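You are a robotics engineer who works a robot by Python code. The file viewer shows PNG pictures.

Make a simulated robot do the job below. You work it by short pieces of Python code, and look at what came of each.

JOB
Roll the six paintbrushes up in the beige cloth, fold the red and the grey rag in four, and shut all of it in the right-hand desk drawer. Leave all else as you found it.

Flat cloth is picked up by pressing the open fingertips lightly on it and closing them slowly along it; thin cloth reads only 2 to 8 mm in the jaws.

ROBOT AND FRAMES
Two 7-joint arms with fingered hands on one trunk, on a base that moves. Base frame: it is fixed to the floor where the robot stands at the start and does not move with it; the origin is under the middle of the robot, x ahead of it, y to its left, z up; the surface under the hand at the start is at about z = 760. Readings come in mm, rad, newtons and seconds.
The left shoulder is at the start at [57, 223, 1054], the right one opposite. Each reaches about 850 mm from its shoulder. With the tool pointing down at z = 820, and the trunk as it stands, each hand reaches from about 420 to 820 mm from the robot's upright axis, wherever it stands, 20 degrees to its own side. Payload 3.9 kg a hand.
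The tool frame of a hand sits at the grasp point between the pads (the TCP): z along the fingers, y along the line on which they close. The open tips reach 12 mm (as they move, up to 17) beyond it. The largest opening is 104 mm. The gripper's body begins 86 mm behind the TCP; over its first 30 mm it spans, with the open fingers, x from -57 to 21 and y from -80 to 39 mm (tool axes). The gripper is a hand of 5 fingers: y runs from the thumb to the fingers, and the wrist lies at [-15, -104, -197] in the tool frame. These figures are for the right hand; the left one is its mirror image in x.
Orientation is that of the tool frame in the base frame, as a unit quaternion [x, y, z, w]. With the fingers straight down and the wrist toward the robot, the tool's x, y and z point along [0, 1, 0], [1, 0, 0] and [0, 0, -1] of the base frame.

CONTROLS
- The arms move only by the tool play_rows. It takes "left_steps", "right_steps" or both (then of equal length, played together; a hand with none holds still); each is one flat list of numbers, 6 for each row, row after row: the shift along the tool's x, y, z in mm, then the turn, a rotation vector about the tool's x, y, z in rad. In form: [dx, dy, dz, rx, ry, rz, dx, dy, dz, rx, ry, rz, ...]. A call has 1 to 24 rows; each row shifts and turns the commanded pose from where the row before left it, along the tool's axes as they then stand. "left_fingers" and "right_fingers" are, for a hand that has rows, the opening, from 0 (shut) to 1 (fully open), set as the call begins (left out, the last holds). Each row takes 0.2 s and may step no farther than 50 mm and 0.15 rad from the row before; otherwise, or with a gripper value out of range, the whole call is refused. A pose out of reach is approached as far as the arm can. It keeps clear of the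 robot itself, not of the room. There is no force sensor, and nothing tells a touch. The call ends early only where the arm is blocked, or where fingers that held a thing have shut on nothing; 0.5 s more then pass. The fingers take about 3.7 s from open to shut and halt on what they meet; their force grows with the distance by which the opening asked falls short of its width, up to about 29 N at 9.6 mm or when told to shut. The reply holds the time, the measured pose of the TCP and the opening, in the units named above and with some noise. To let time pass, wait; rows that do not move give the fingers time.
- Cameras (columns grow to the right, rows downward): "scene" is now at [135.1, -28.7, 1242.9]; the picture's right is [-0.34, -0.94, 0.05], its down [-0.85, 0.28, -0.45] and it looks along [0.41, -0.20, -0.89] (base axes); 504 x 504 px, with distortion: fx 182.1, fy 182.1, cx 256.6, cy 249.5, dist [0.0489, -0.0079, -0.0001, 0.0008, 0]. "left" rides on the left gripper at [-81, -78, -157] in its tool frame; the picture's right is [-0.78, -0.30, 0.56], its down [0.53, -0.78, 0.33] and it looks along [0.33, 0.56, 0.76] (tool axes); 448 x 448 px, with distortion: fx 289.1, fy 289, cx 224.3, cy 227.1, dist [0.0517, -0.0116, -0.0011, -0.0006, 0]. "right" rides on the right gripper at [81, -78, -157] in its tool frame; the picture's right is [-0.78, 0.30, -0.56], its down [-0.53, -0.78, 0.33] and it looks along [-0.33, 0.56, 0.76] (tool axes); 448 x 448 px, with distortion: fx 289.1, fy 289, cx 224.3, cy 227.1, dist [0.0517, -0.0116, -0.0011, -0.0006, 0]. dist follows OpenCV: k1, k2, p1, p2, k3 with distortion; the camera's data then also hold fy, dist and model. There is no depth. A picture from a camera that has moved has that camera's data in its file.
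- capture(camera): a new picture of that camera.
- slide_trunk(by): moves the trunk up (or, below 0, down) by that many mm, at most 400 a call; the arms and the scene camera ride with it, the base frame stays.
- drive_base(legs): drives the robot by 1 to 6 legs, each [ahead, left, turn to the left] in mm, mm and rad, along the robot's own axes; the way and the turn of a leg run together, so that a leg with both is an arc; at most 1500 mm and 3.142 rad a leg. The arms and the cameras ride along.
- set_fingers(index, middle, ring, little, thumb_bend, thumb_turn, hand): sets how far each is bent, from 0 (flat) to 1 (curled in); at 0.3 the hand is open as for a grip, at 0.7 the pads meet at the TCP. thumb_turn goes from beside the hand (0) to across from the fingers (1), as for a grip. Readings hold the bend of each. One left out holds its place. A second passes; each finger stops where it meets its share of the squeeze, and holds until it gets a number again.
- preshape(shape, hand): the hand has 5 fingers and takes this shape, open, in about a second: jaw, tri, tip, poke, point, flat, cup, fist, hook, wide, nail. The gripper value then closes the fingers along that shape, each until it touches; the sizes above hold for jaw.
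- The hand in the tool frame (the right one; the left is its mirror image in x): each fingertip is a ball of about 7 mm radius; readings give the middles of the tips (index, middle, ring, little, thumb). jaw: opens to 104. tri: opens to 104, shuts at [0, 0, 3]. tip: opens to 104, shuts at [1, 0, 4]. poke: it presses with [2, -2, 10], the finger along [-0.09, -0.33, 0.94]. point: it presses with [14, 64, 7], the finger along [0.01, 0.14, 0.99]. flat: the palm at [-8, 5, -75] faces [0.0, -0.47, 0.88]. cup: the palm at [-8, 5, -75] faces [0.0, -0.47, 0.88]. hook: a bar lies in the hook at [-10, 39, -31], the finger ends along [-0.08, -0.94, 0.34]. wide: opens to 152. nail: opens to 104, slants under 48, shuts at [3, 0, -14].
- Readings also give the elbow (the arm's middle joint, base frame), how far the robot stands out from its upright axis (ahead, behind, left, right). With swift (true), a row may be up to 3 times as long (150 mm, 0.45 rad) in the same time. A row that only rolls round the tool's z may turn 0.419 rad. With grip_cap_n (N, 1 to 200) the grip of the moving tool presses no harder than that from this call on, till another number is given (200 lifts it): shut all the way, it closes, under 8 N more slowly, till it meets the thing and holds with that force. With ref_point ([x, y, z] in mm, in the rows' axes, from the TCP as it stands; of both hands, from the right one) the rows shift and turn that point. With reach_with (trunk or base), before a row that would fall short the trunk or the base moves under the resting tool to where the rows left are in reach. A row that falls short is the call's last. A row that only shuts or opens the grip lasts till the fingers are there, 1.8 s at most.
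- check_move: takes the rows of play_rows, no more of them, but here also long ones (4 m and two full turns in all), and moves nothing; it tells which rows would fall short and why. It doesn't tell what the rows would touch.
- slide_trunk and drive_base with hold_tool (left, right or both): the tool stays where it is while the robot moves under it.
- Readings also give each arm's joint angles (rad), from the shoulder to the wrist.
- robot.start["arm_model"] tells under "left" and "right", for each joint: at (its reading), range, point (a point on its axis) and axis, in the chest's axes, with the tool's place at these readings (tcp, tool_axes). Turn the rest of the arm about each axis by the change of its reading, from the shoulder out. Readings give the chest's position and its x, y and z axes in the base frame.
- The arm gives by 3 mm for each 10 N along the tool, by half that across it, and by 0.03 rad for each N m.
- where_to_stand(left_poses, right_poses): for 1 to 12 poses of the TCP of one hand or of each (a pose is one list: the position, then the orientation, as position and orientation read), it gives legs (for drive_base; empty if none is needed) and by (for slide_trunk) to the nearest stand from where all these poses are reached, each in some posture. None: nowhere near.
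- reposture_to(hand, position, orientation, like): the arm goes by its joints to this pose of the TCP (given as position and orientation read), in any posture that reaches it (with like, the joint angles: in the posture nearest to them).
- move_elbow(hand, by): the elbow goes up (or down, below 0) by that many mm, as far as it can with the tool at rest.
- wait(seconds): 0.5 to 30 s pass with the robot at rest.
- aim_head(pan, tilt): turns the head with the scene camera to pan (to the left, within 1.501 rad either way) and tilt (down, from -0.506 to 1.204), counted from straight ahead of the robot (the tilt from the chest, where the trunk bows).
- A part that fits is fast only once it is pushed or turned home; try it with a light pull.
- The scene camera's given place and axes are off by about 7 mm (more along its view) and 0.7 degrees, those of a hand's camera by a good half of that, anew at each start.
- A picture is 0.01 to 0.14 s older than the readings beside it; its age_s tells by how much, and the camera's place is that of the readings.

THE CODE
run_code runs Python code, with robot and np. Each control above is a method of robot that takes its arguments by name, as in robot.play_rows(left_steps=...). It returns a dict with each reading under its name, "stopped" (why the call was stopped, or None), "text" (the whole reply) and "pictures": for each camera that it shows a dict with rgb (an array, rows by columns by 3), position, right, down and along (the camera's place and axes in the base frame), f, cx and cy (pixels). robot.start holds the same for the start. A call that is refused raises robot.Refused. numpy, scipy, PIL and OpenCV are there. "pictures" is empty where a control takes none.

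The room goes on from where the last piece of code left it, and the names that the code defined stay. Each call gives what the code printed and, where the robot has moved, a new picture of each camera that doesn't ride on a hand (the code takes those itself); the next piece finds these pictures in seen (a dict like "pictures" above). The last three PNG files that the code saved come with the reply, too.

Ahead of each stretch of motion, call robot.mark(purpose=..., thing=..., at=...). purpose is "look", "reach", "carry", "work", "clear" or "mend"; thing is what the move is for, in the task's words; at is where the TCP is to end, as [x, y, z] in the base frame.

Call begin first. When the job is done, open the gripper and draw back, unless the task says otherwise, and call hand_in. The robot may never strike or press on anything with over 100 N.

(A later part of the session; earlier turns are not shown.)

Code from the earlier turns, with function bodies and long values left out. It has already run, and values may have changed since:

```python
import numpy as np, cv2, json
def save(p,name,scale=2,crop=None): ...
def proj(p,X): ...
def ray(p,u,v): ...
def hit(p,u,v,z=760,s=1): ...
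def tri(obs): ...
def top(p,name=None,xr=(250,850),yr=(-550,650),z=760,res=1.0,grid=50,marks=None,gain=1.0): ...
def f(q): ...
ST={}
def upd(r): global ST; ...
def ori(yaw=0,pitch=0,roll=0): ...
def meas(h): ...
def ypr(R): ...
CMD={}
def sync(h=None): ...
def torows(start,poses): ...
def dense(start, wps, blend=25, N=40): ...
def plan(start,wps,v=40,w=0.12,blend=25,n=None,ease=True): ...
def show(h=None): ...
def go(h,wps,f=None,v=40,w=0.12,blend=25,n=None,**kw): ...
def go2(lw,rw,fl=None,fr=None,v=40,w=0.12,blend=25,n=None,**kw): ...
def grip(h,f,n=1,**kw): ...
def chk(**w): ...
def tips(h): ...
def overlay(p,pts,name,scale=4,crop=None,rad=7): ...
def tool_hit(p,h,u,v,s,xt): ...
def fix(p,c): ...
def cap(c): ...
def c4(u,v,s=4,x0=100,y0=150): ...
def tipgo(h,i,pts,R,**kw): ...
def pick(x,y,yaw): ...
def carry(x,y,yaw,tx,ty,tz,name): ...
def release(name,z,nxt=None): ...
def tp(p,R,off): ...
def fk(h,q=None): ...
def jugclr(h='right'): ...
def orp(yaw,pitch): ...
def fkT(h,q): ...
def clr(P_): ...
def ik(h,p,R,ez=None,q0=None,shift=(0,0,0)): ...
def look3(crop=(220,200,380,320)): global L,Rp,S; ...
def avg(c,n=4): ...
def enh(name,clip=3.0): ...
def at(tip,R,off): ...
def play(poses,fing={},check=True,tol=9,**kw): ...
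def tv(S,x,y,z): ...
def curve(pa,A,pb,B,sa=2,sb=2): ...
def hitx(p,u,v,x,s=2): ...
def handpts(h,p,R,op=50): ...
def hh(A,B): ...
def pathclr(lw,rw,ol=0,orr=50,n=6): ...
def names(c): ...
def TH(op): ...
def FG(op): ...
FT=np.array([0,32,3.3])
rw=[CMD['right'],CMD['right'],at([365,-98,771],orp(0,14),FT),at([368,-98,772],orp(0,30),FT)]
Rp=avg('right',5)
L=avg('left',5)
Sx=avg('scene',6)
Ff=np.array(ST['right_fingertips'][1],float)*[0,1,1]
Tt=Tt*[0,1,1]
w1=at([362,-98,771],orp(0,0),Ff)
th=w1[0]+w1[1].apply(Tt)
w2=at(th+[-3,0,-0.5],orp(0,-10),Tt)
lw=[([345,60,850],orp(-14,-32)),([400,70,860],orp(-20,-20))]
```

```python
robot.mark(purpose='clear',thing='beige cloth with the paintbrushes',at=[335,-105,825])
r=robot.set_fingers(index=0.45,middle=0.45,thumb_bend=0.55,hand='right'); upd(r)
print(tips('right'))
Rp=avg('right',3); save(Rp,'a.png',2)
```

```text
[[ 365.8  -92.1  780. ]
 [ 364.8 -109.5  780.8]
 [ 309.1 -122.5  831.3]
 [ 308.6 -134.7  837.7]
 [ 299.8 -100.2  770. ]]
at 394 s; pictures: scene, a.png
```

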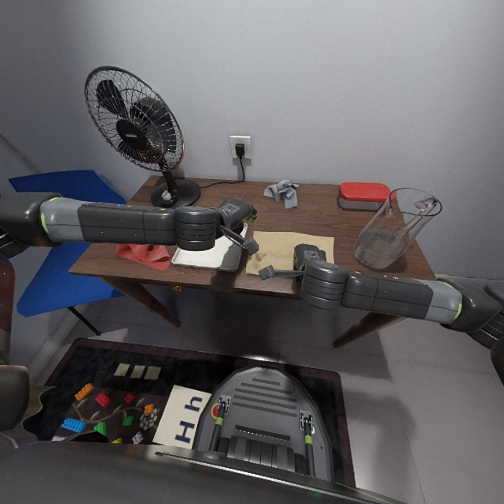

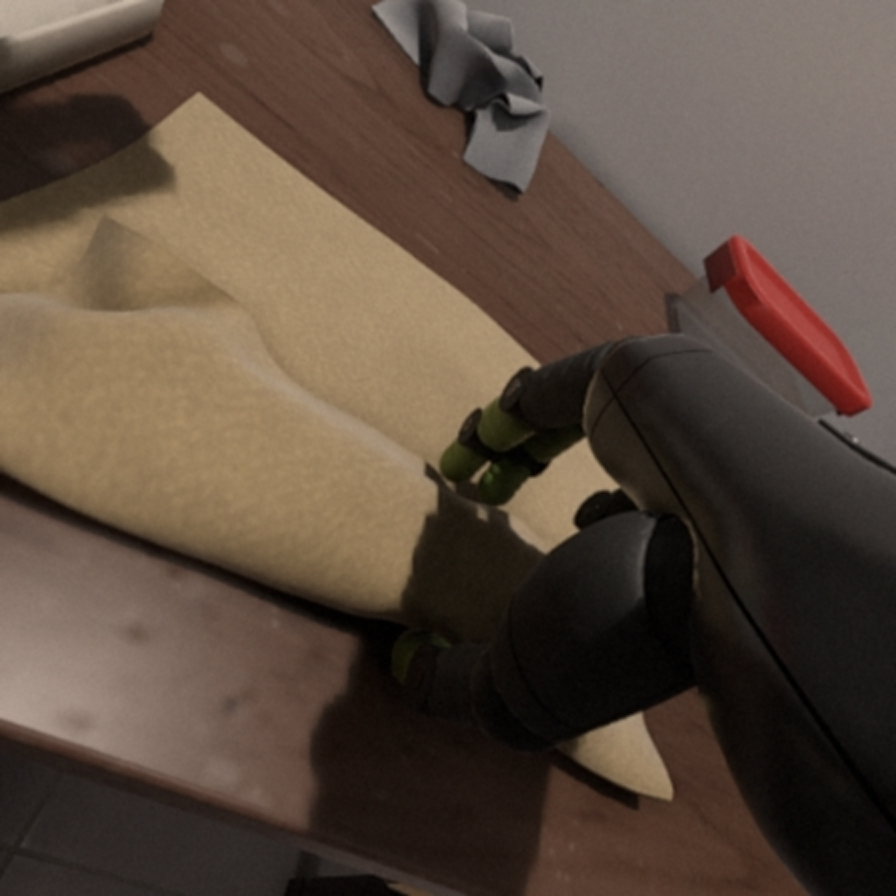

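```python
lw=[([425,55,855],orp(-15,-12)),([455,25,840],orp(-8,-4)),([472,-12,812],orp(0,0))]
rw=[([327,-99,815],orp(0,-8)),([330,-140,838],orp(0,-3)),([335,-178,838],orp(0,0))]
c=pathclr(lw,rw,40,55); print(c)
if min(c)>12:
    robot.mark(purpose='reach',thing='far edge of the beige cloth',at=[472,-12,812])
    go2(lw,rw,fl=34/104,v=[14,28,28],w=0.1)
    show(); print(tips('left'))
    L=avg('left',4); Rp=avg('right',4); Sx=avg('scene',4)
    top(L,'a.png',xr=(270,520),yr=(-240,80),z=762,res=0.35,grid=20); enh('a.png',2.0)
    top(Rp,'b.png',xr=(270,520),yr=(-240,80),z=762,res=0.35,grid=20); enh('b.png',2.0)
    top(Sx,'c.png',xr=(270,520),yr=(-240,80),z=765,res=0.35,grid=20); enh('c.png',2.0)
```

```text
[18, 18, 19, 21, 25, 31, 37, 45, 52, 61, 59, 57, 55, 53, 52]
left [471.1 -12.2 812.4] [ 0.2  0.  -0.2] err [-0.9 -0.2  0.4] open 33.6 elbow [239.0, 276.0, 1054.0] q [ 1.75  0.34 -1.74  1.55  0.94 -1.23  1.38]
right [ 334.6 -177.8  838.6] [ 0.1 -0.1 -0.1] err [-0.4  0.2  0.6] open 51.8 elbow [154.0, -478.0, 965.0] q [ 1.34  0.78 -1.2   2.24  0.76 -1.65  1.28]
[[495.  -20.8 808.5]
 [495.5  -4.1 808.8]
 [463.9  13.4 866.9]
 [463.5  24.  874. ]
 [446.4 -12.3 810.2]]
at 396 s; pictures: scene, a.png, b.png, c.png
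```

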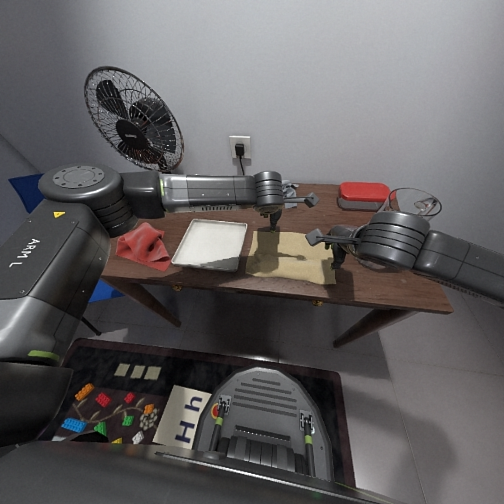

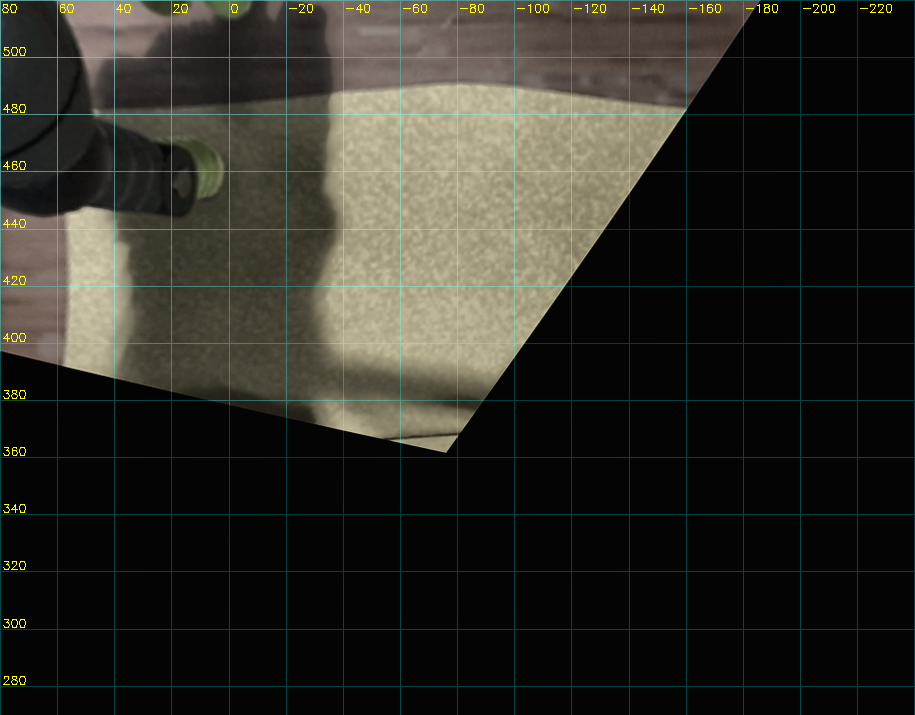

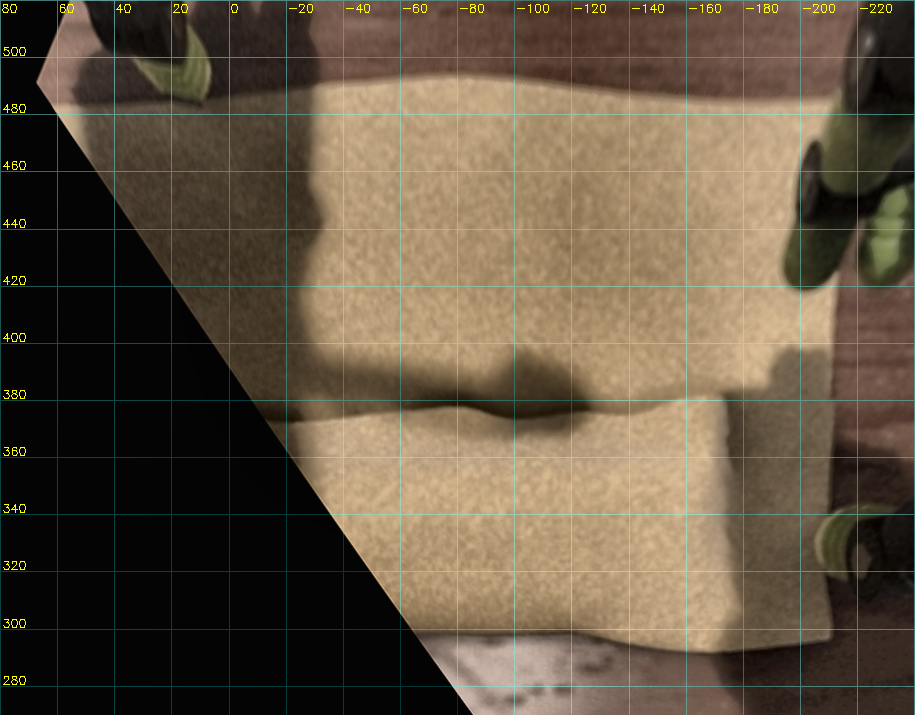

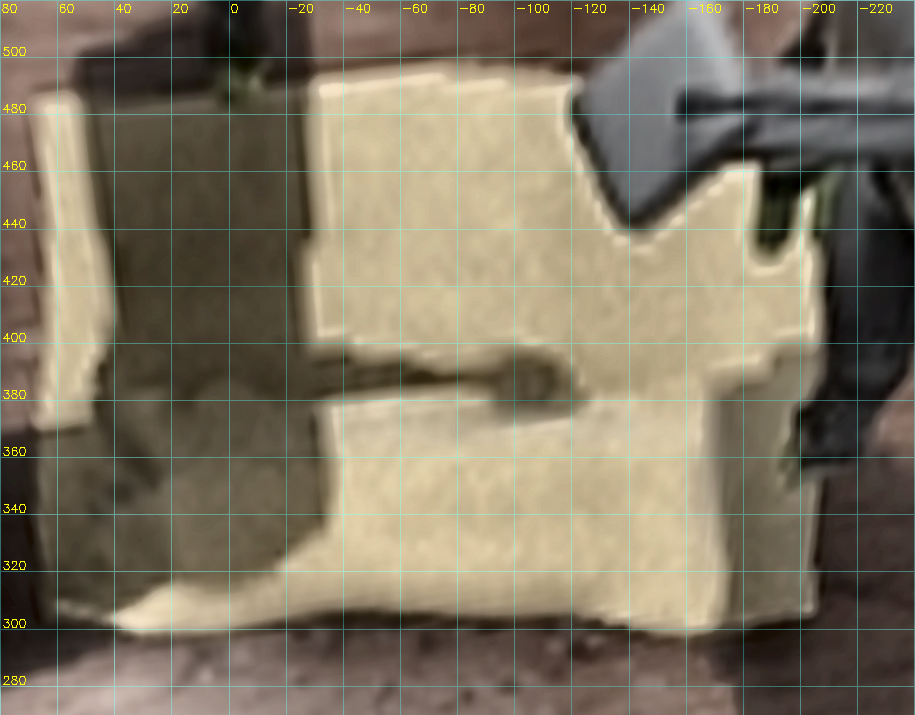

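```python
go('left',[([468,-12,785],orp(0,0)),([468,-12,770.3],orp(0,0))],f=31/104,v=[16,7],blend=5)
show(); print(tips('left'))
robot.mark(purpose='work',thing='wrap the tail of the beige cloth over the paintbrushes',at=[453,-12,771])
go('left',[([453,-12,770.6],orp(0,0))],f=0,v=2.6,grip_cap_n=15)
show(); print(tips('left'))
L=avg('left',3); Rp=avg('right',3)
save(L,'a.png',4,(150,180,370,400)); save(Rp,'b.png',4,(0,60,220,280))
```

```text
left [467.  -12.5 771.9] [ 0.   0.  -0.2] err [-1.  -0.5  1.6] open 31.5 elbow [239.0, 274.0, 1030.0] q [ 1.67  0.34 -1.76  1.54  0.86 -1.19  1.42]
right [ 334.4 -177.9  838.8] [ 0.1 -0.1 -0.2] err [-0.6  0.1  0.8] open 51.8 elbow [154.0, -478.0, 965.0] q [ 1.34  0.78 -1.2   2.24  0.76 -1.65  1.28]
[[490.3 -21.4 768. ]
 [489.2  -4.7 767.5]
 [459.9  13.2 826.4]
 [458.3  25.9 833.8]
 [444.2 -12.2 768.7]]
left [452.4 -11.9 773.1] [ 0.  -0.2  0. ] err [-0.6  0.1  2.5] open 0.0 elbow [238.0, 279.0, 1033.0] q [ 1.68  0.35 -1.78  1.6   0.85 -1.21  1.46]
right [ 334.5 -178.   838.4] [ 0.1 -0.1 -0.2] err [-0.5  0.   0.4] open 51.8 elbow [154.0, -478.0, 965.0] q [ 1.34  0.78 -1.21  2.23  0.76 -1.65  1.28]
[[452.8 -21.2 769.2]
 [453.9  -4.3 768.1]
 [445.1  13.6 827.7]
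 [444.4  24.8 834.6]
 [441.3 -11.  769.7]]
at 400 s; pictures: scene, a.png, b.png
```

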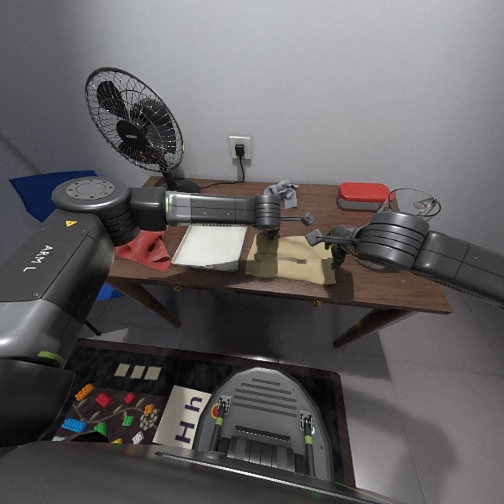

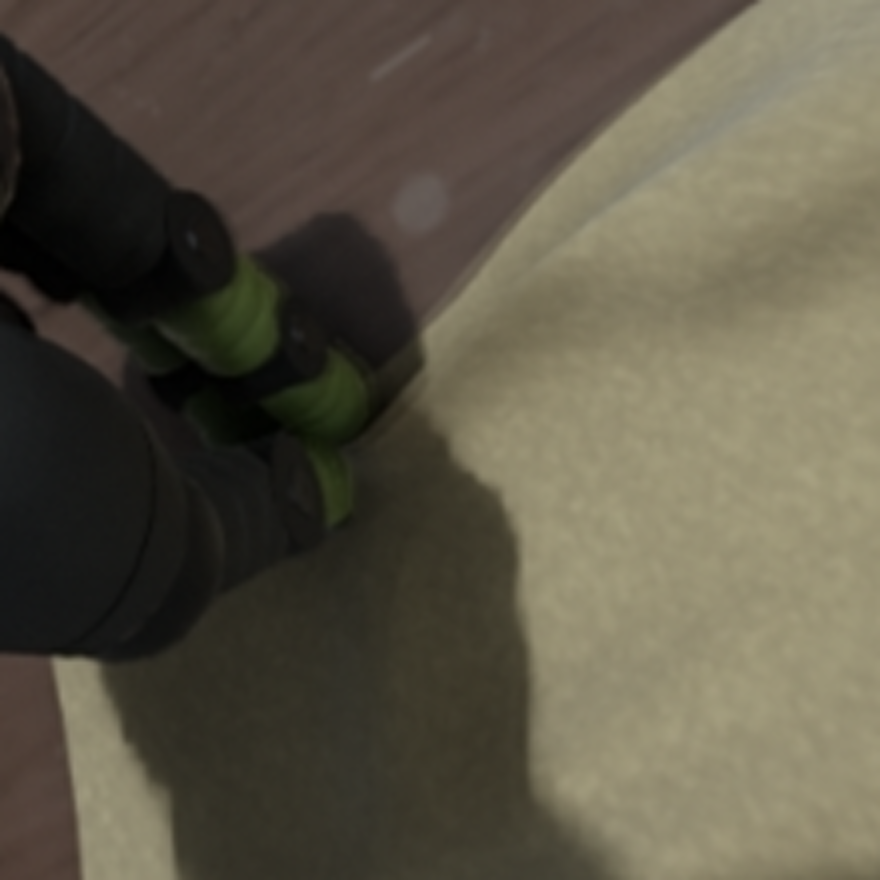

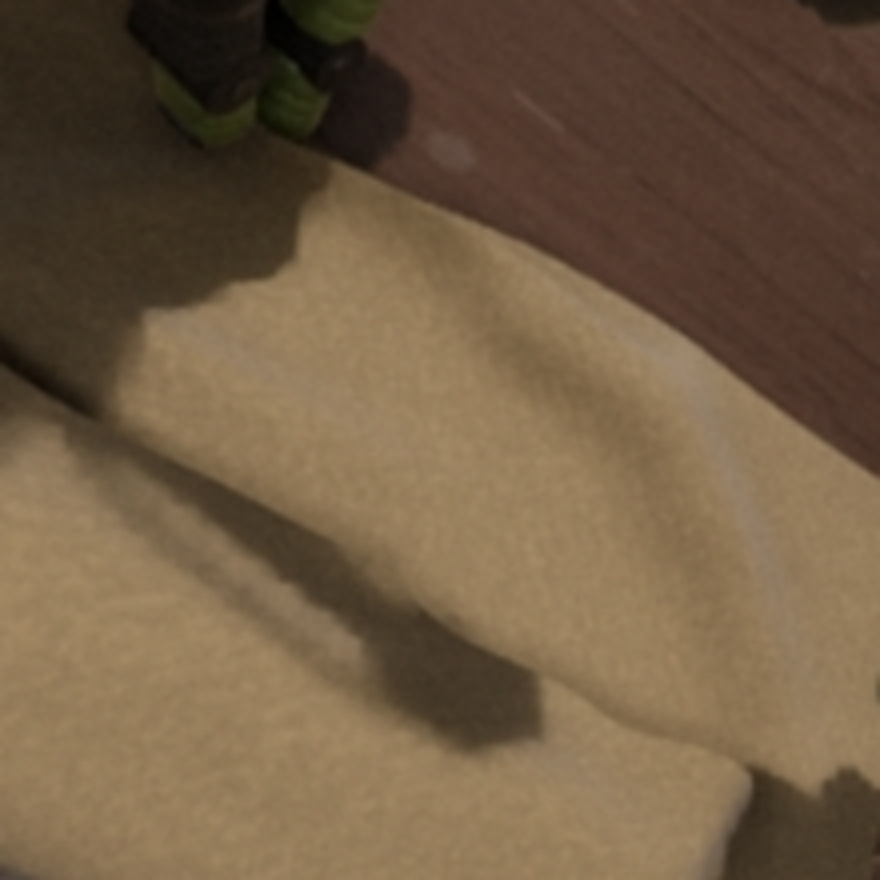

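```python
L=avg('left',4); Rp=avg('right',4); Sx=avg('scene',4)
top(L,'a.png',xr=(270,520),yr=(-240,80),z=762,res=0.35,grid=20); enh('a.png',3.0)
top(Rp,'b.png',xr=(270,520),yr=(-240,80),z=762,res=0.35,grid=20); enh('b.png',3.0)
top(Sx,'c.png',xr=(270,520),yr=(-240,80),z=765,res=0.35,grid=20); enh('c.png',2.0)
print(ST['left_fingertips'],ST['left_bend'])
```

```text
[[-9.3, 0.4, 3.9], [7.6, 1.5, 5.0], [25.5, -7.1, -54.6], [36.7, -7.8, -61.5], [0.9, -11.1, 3.4]] [0.71, 0.71, 0.95, 0.96, 0.7, 1.0]
at 400 s; pictures: a.png, b.png, c.png
```

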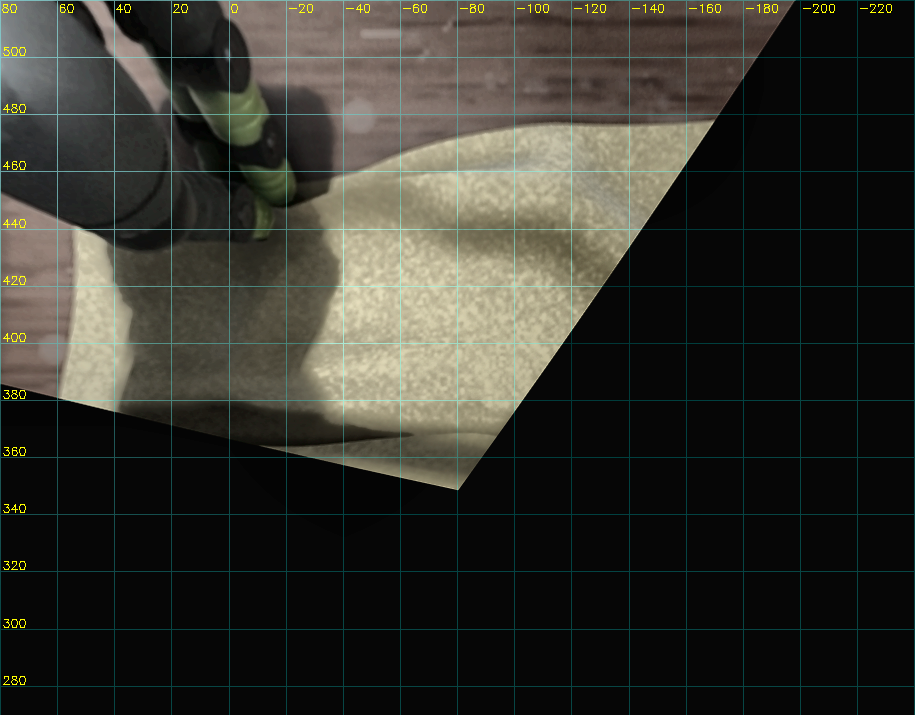

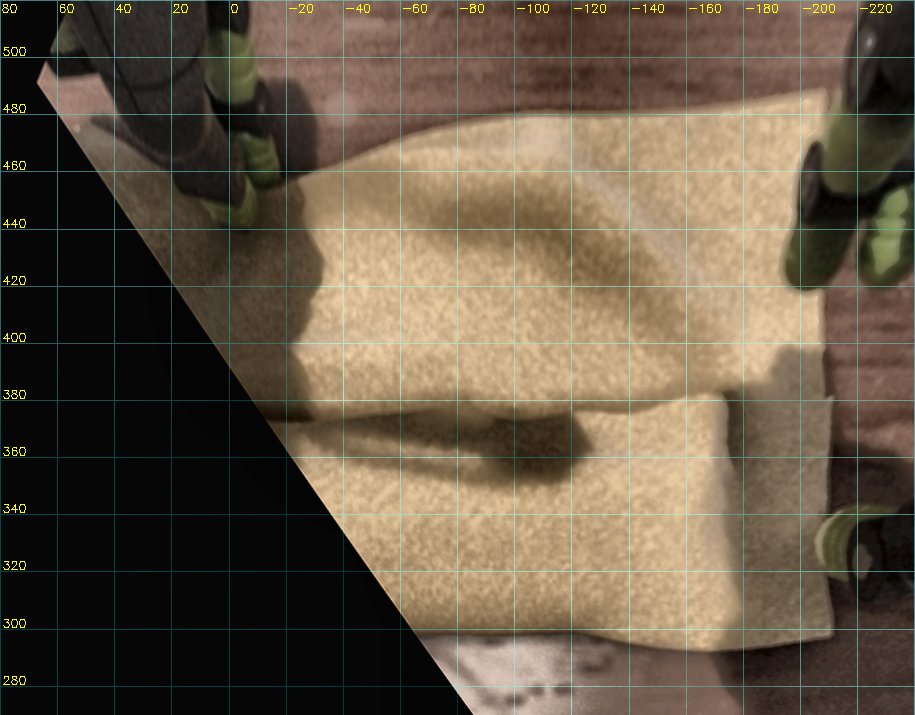

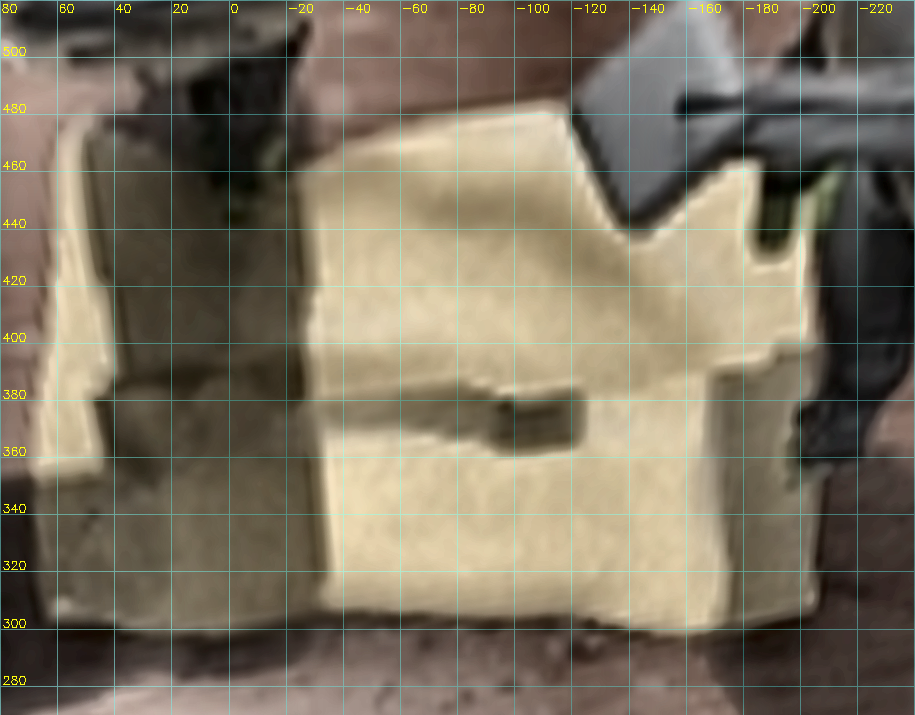

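```python
robot.mark(purpose='mend',thing='pinch the far edge of the beige cloth again',at=[451,-12,770])
go('left',[([450,-12,779],orp(0,-1)),([434,-12,786],orp(0,-2))],f=34/104,v=4.5,blend=4)
show(); print(tips('left'))
L=avg('left',3); top(L,'a.png',xr=(350,520),yr=(-120,80),z=762,res=0.25,grid=20); enh('a.png',3.0)
```

```text
left [433.1 -11.7 786.9] [ 0.  -2.1  0. ] err [-0.9  0.3  0.9] open 34.2 elbow [235.0, 288.0, 1039.0] q [ 1.7   0.38 -1.77  1.72  0.8  -1.27  1.53]
right [ 334.6 -177.9  838.7] [ 0.1 -0.1 -0.2] err [-0.4  0.1  0.7] open 51.8 elbow [154.0, -478.0, 966.0] q [ 1.34  0.78 -1.21  2.23  0.76 -1.65  1.28]
[[457.4 -20.3 784.1]
 [458.   -3.3 784.1]
 [424.   13.8 841.2]
 [421.6  25.3 847.9]
 [407.8 -12.4 783.4]]
at 402 s; pictures: scene, a.png
```

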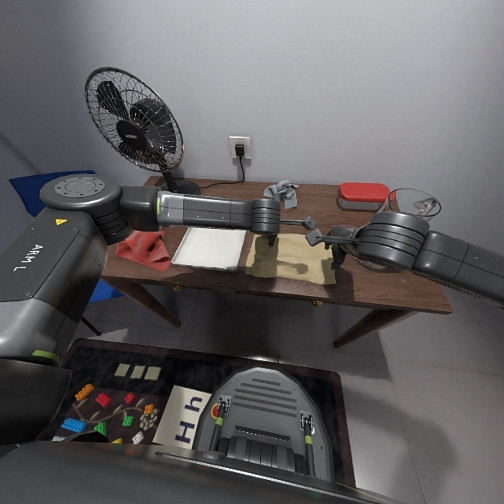

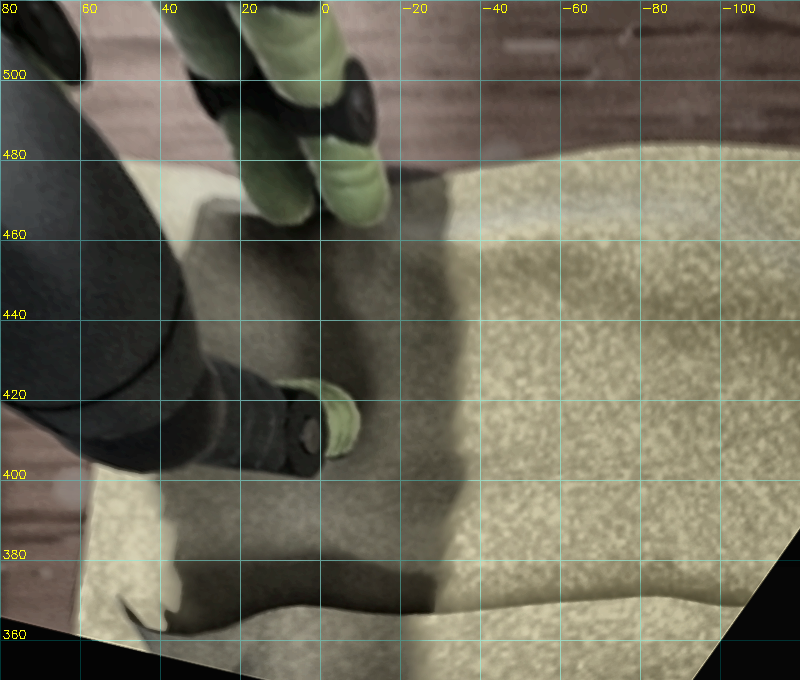

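```python
go('left',[([456,-12,780],orp(0,-2.5)),([456,-12,769.5],orp(0,-2.5))],f=28/104,v=[10,6],blend=4)
show(); print(tips('left'))
go('left',[([458,-12,769.8],orp(0,-5))],f=0,n=6,grip_cap_n=15)
show(); print(tips('left'))
L=avg('left',3); Rp=avg('right',3)
save(L,'a.png',4,(150,180,370,400)); save(Rp,'b.png',4,(0,40,220,260)); enh('a.png',2.0); enh('b.png',2.0)
```

```text
left [455.2 -12.2 772.8] [ 0.2 -2.5  0.1] err [-0.8 -0.2  3.3] open 29.9 elbow [237.0, 279.0, 1033.0] q [ 1.68  0.35 -1.79  1.62  0.79 -1.21  1.5 ]
right [ 334.1 -177.9  838.9] [ 0.1 -0.1 -0.2] err [-0.9  0.1  0.9] open 51.8 elbow [154.0, -478.0, 966.0] q [ 1.34  0.78 -1.21  2.23  0.76 -1.65  1.28]
[[476.4 -21.1 770.3]
 [476.6  -3.4 769.2]
 [445.6  13.2 827.1]
 [444.2  23.3 833.7]
 [433.3 -13.3 769.1]]
left [457.2 -12.2 773.3] [-0.2 -4.9  0.1] err [-0.8 -0.2  3.5] open 0.0 elbow [237.0, 281.0, 1031.0] q [ 1.67  0.36 -1.8   1.64  0.74 -1.21  1.53]
right [ 334.5 -177.9  838.5] [ 0.1 -0.1 -0.2] err [-0.5  0.1  0.5] open 51.8 elbow [154.0, -478.0, 966.0] q [ 1.34  0.78 -1.21  2.23  0.76 -1.64  1.28]
[[458.5 -20.  769.4]
 [460.5  -3.3 768.7]
 [444.8  12.7 829.2]
 [443.8  23.1 835.9]
 [452.1 -12.3 768.2]]
at 406 s; pictures: scene, a.png, b.png
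```

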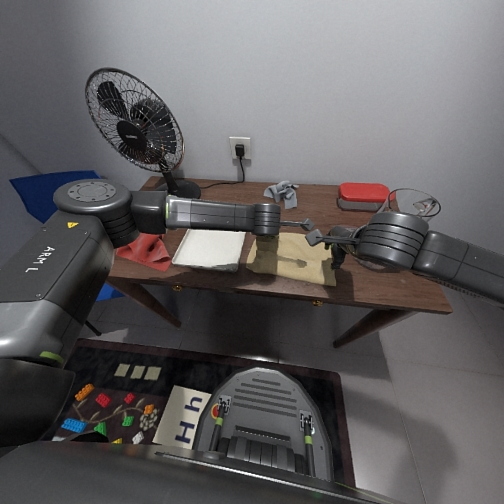

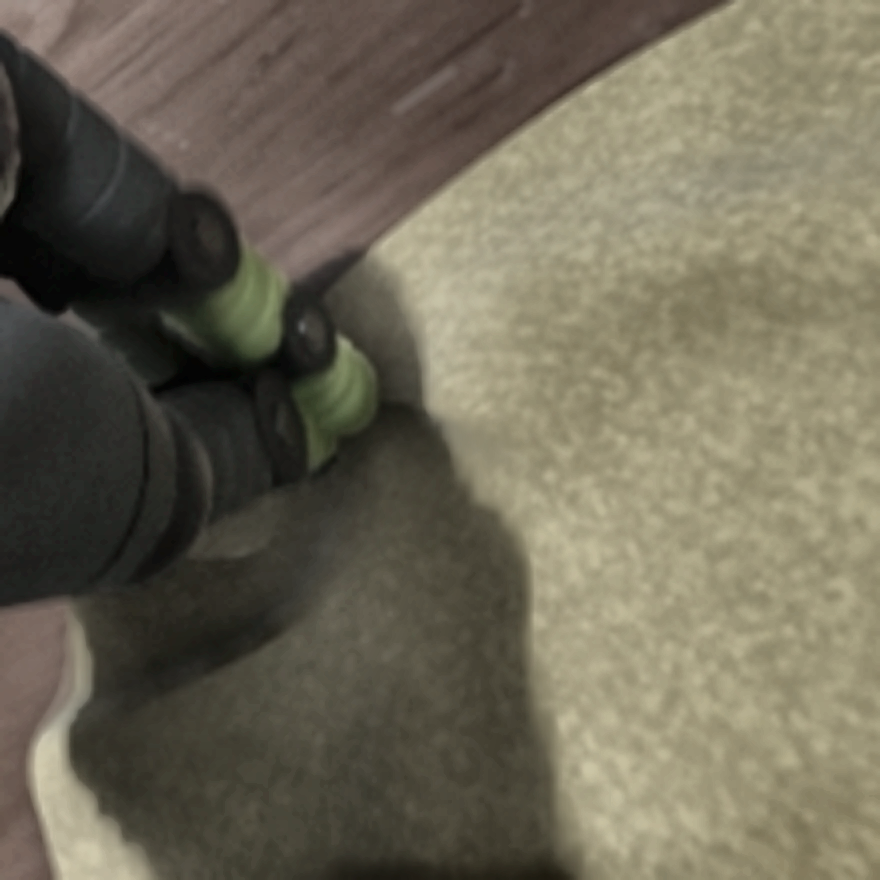

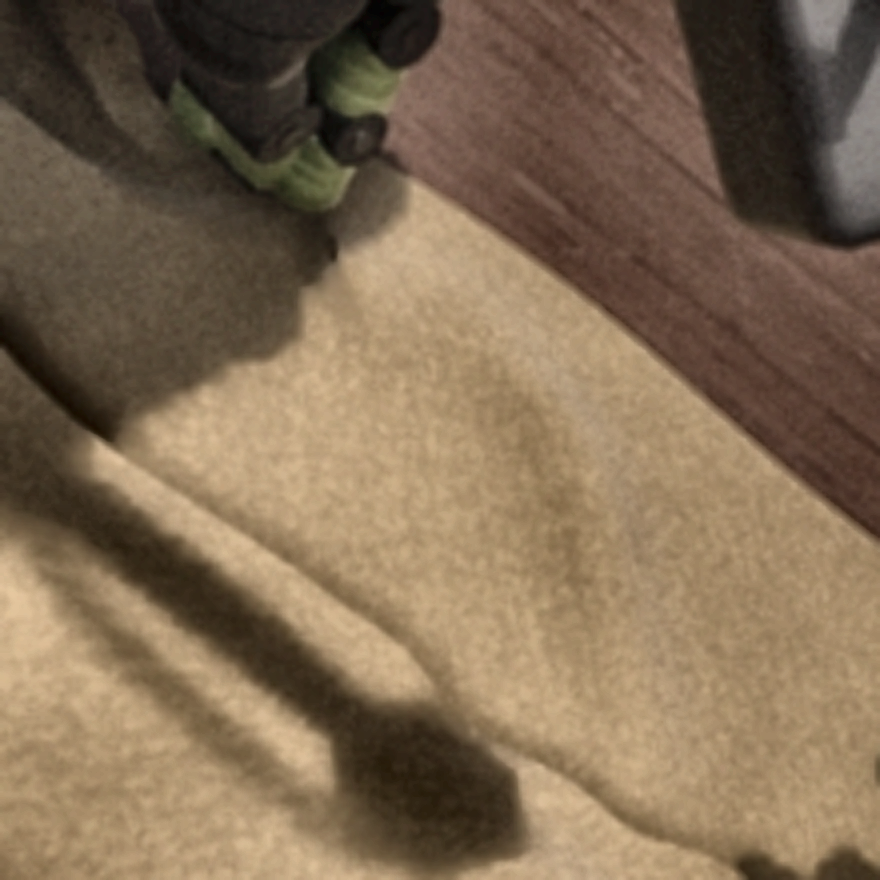

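```python
robot.mark(purpose='work',thing='wrap the tail of the beige cloth over the paintbrushes',at=[452,-12,788])
go('left',[([453,-12,789],orp(0,-14))],v=6,w=0.06)
show(); print(tips('left'))
L=avg('left',3); Rp=avg('right',3)
save(L,'a.png',4,(150,180,370,400)); save(Rp,'b.png',4,(0,20,220,240)); enh('a.png',2.0); enh('b.png',2.0)
```

```text
left [452.1 -11.7 789.9] [ -0.1 -14.    0. ] err [-0.9  0.3  0.9] open 0.0 elbow [234.0, 290.0, 1029.0] q [ 1.67  0.39 -1.82  1.77  0.53 -1.29  1.67]
right [ 334.6 -177.9  838.7] [ 0.1 -0.1 -0.2] err [-0.4  0.1  0.7] open 51.8 elbow [154.0, -478.0, 966.0] q [ 1.34  0.78 -1.21  2.23  0.76 -1.65  1.28]
[[457.9 -21.9 785.6]
 [454.3  -3.1 786.9]
 [431.3  13.  849.4]
 [429.3  24.2 853.7]
 [451.5 -12.8 787.5]]
at 408 s; pictures: scene, a.png, b.png
```

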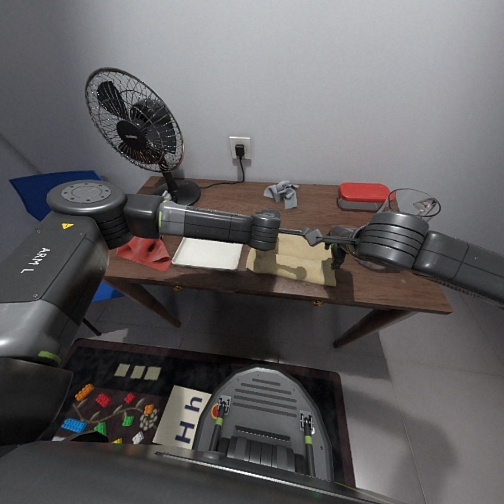

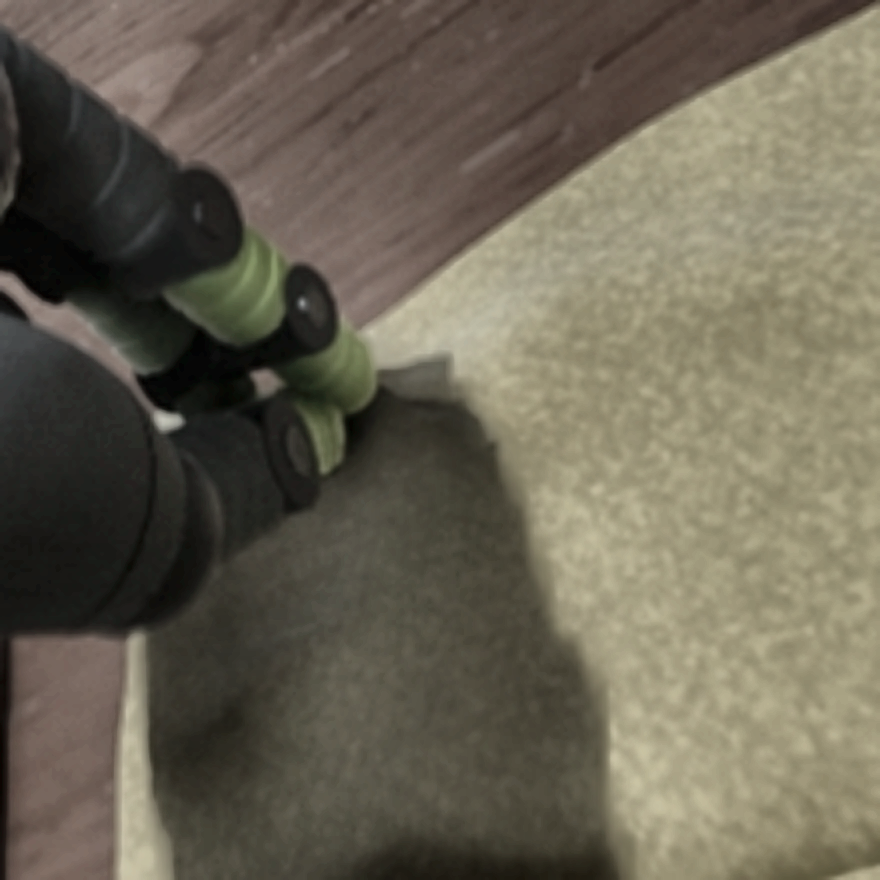

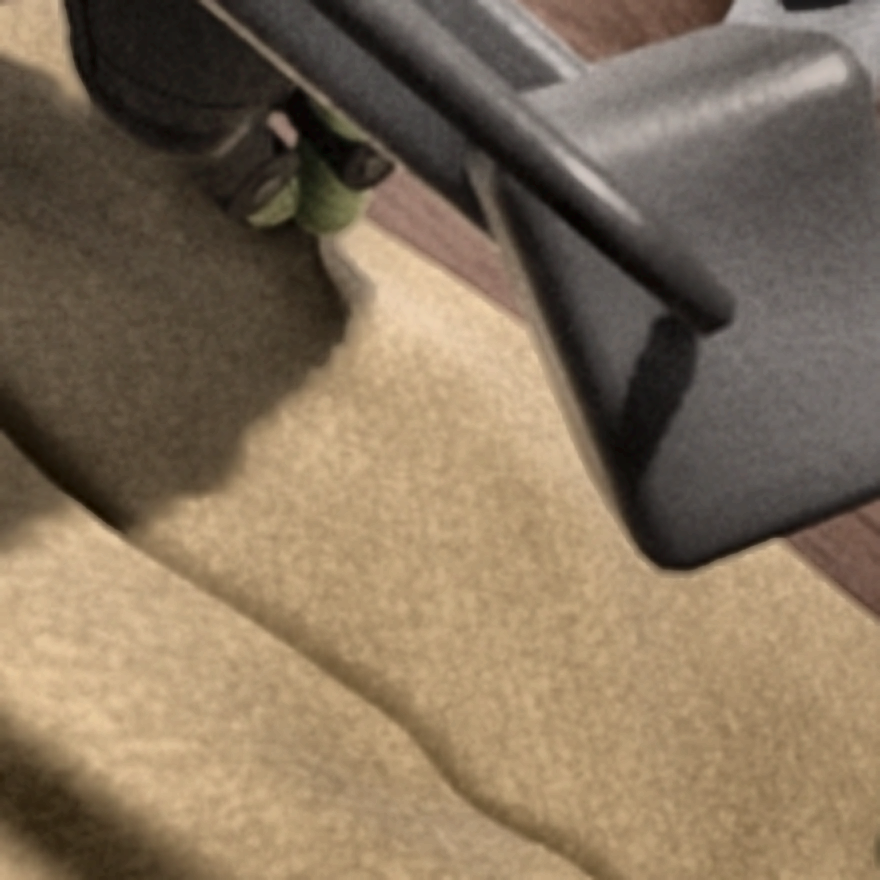

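```python
L=avg('left',5); Rp=avg('right',5); Sx=avg('scene',6)
top(L,'a.png',xr=(350,520),yr=(-140,80),z=761,res=0.25,grid=20); enh('a.png',3.0)
top(Rp,'b.png',xr=(350,520),yr=(-140,80),z=761,res=0.25,grid=20); enh('b.png',3.0)
save(Sx,'c.png',10,(235,210,335,290))
```

```text
at 408 s; pictures: a.png, b.png, c.png
```

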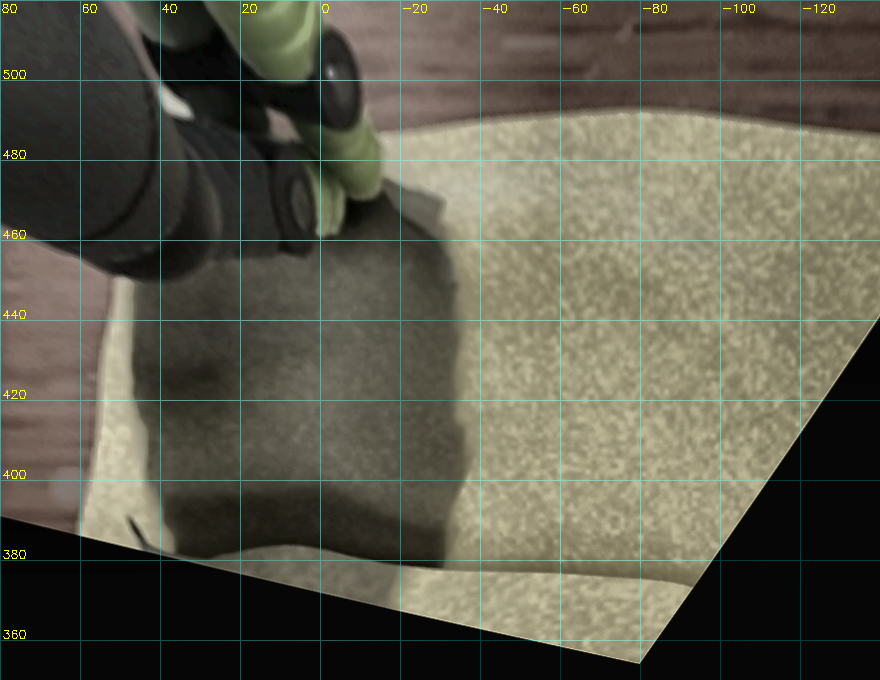

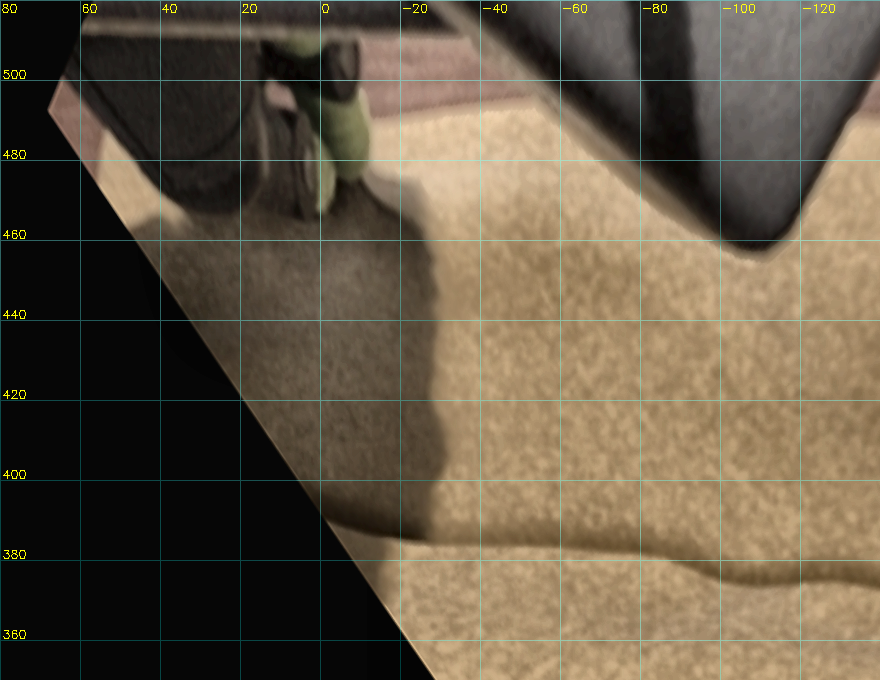

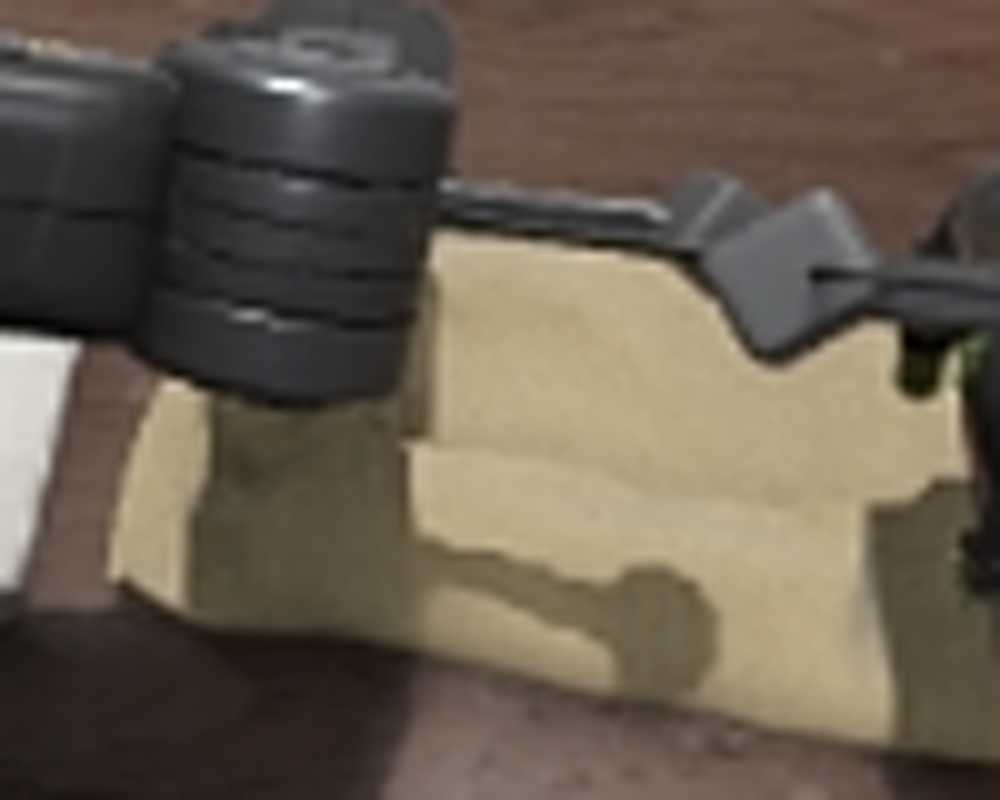

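```python
go('left',[([445,-12,800],orp(0,-20))],v=6,w=0.06)
L=avg('left',5); Rp=avg('right',3)
top(L,'a.png',xr=(350,520),yr=(-140,80),z=761,res=0.25,grid=20); enh('a.png',3.0)
save(Rp,'b.png',3,(0,20,260,280)); enh('b.png',2.0)
```

```text
at 409 s; pictures: scene, a.png, b.png
```

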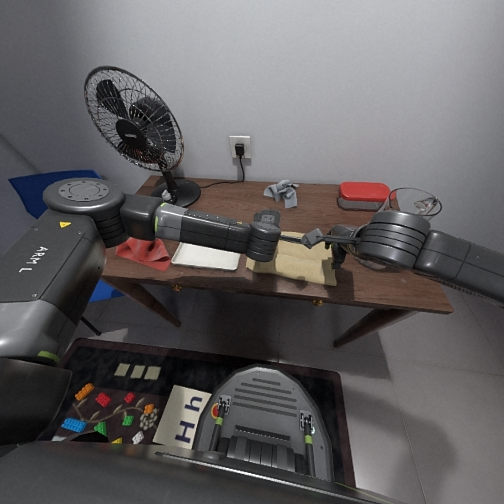

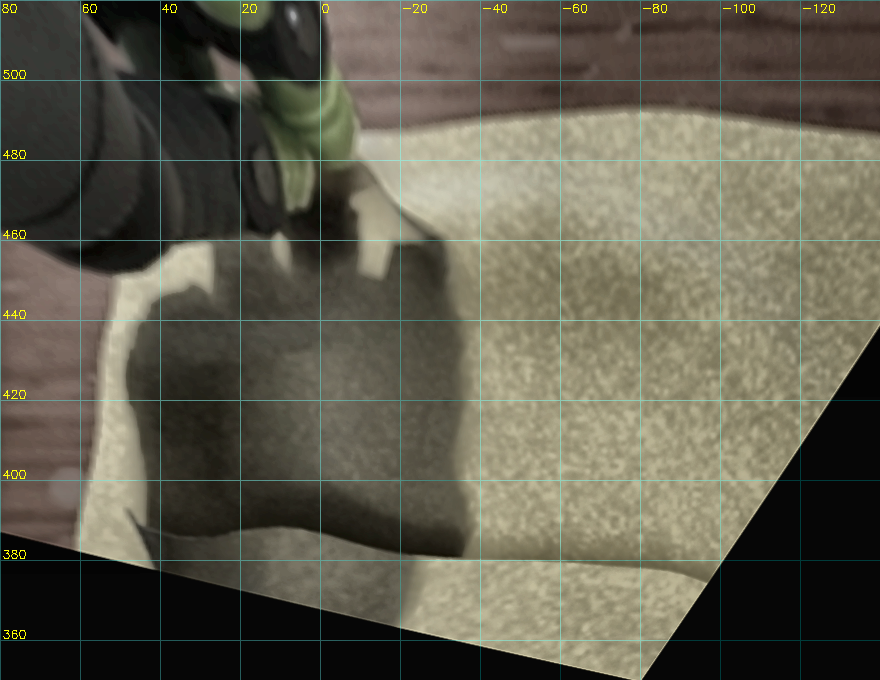

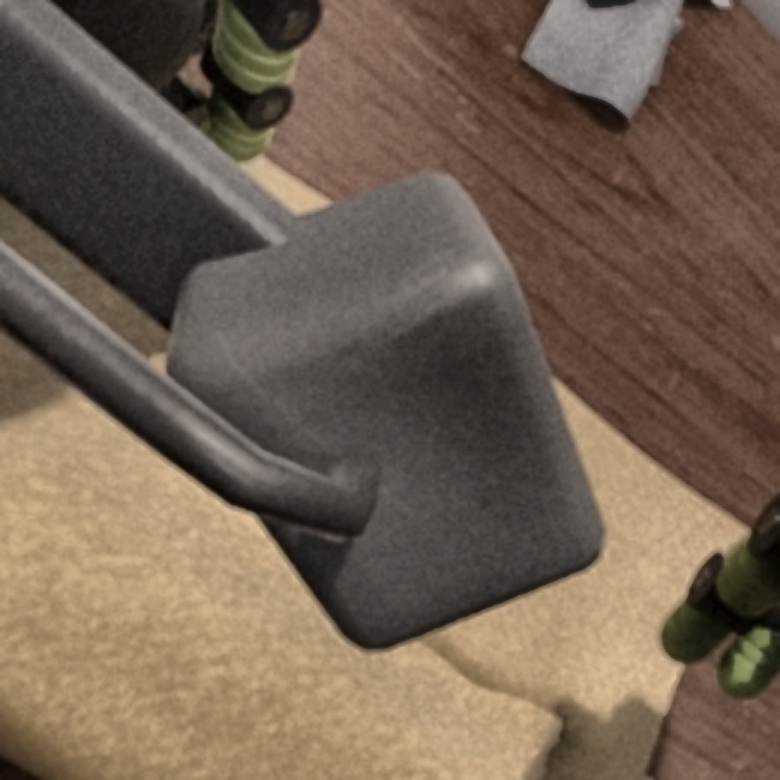

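```python
L=avg('left',8); Sx=avg('scene',6)
save(L,'a.png',6,(180,200,340,360)); enh('a.png',3.0)
save(L,'b.png',2)
show(); print(tips('left'))
```

```text
left [443.9 -12.  800.7] [ -0.2 -20.    0.1] err [-1.1  0.   0.7] open 0.0 elbow [234.0, 292.0, 1031.0] q [ 1.68  0.39 -1.85  1.86  0.4  -1.36  1.76]
right [ 334.6 -177.8  838.9] [ 0.1 -0.1 -0.1] err [-0.4  0.2  0.9] open 51.8 elbow [155.0, -478.0, 965.0] q [ 1.34  0.78 -1.2   2.24  0.76 -1.65  1.28]
[[ 4.501e+02 -2.220e+01  7.970e+02]
 [ 4.462e+02 -7.000e-01  7.983e+02]
 [ 4.167e+02  1.290e+01  8.563e+02]
 [ 4.147e+02  2.510e+01  8.608e+02]
 [ 4.422e+02 -1.290e+01  7.988e+02]]
at 409 s; pictures: a.png, b.png
```

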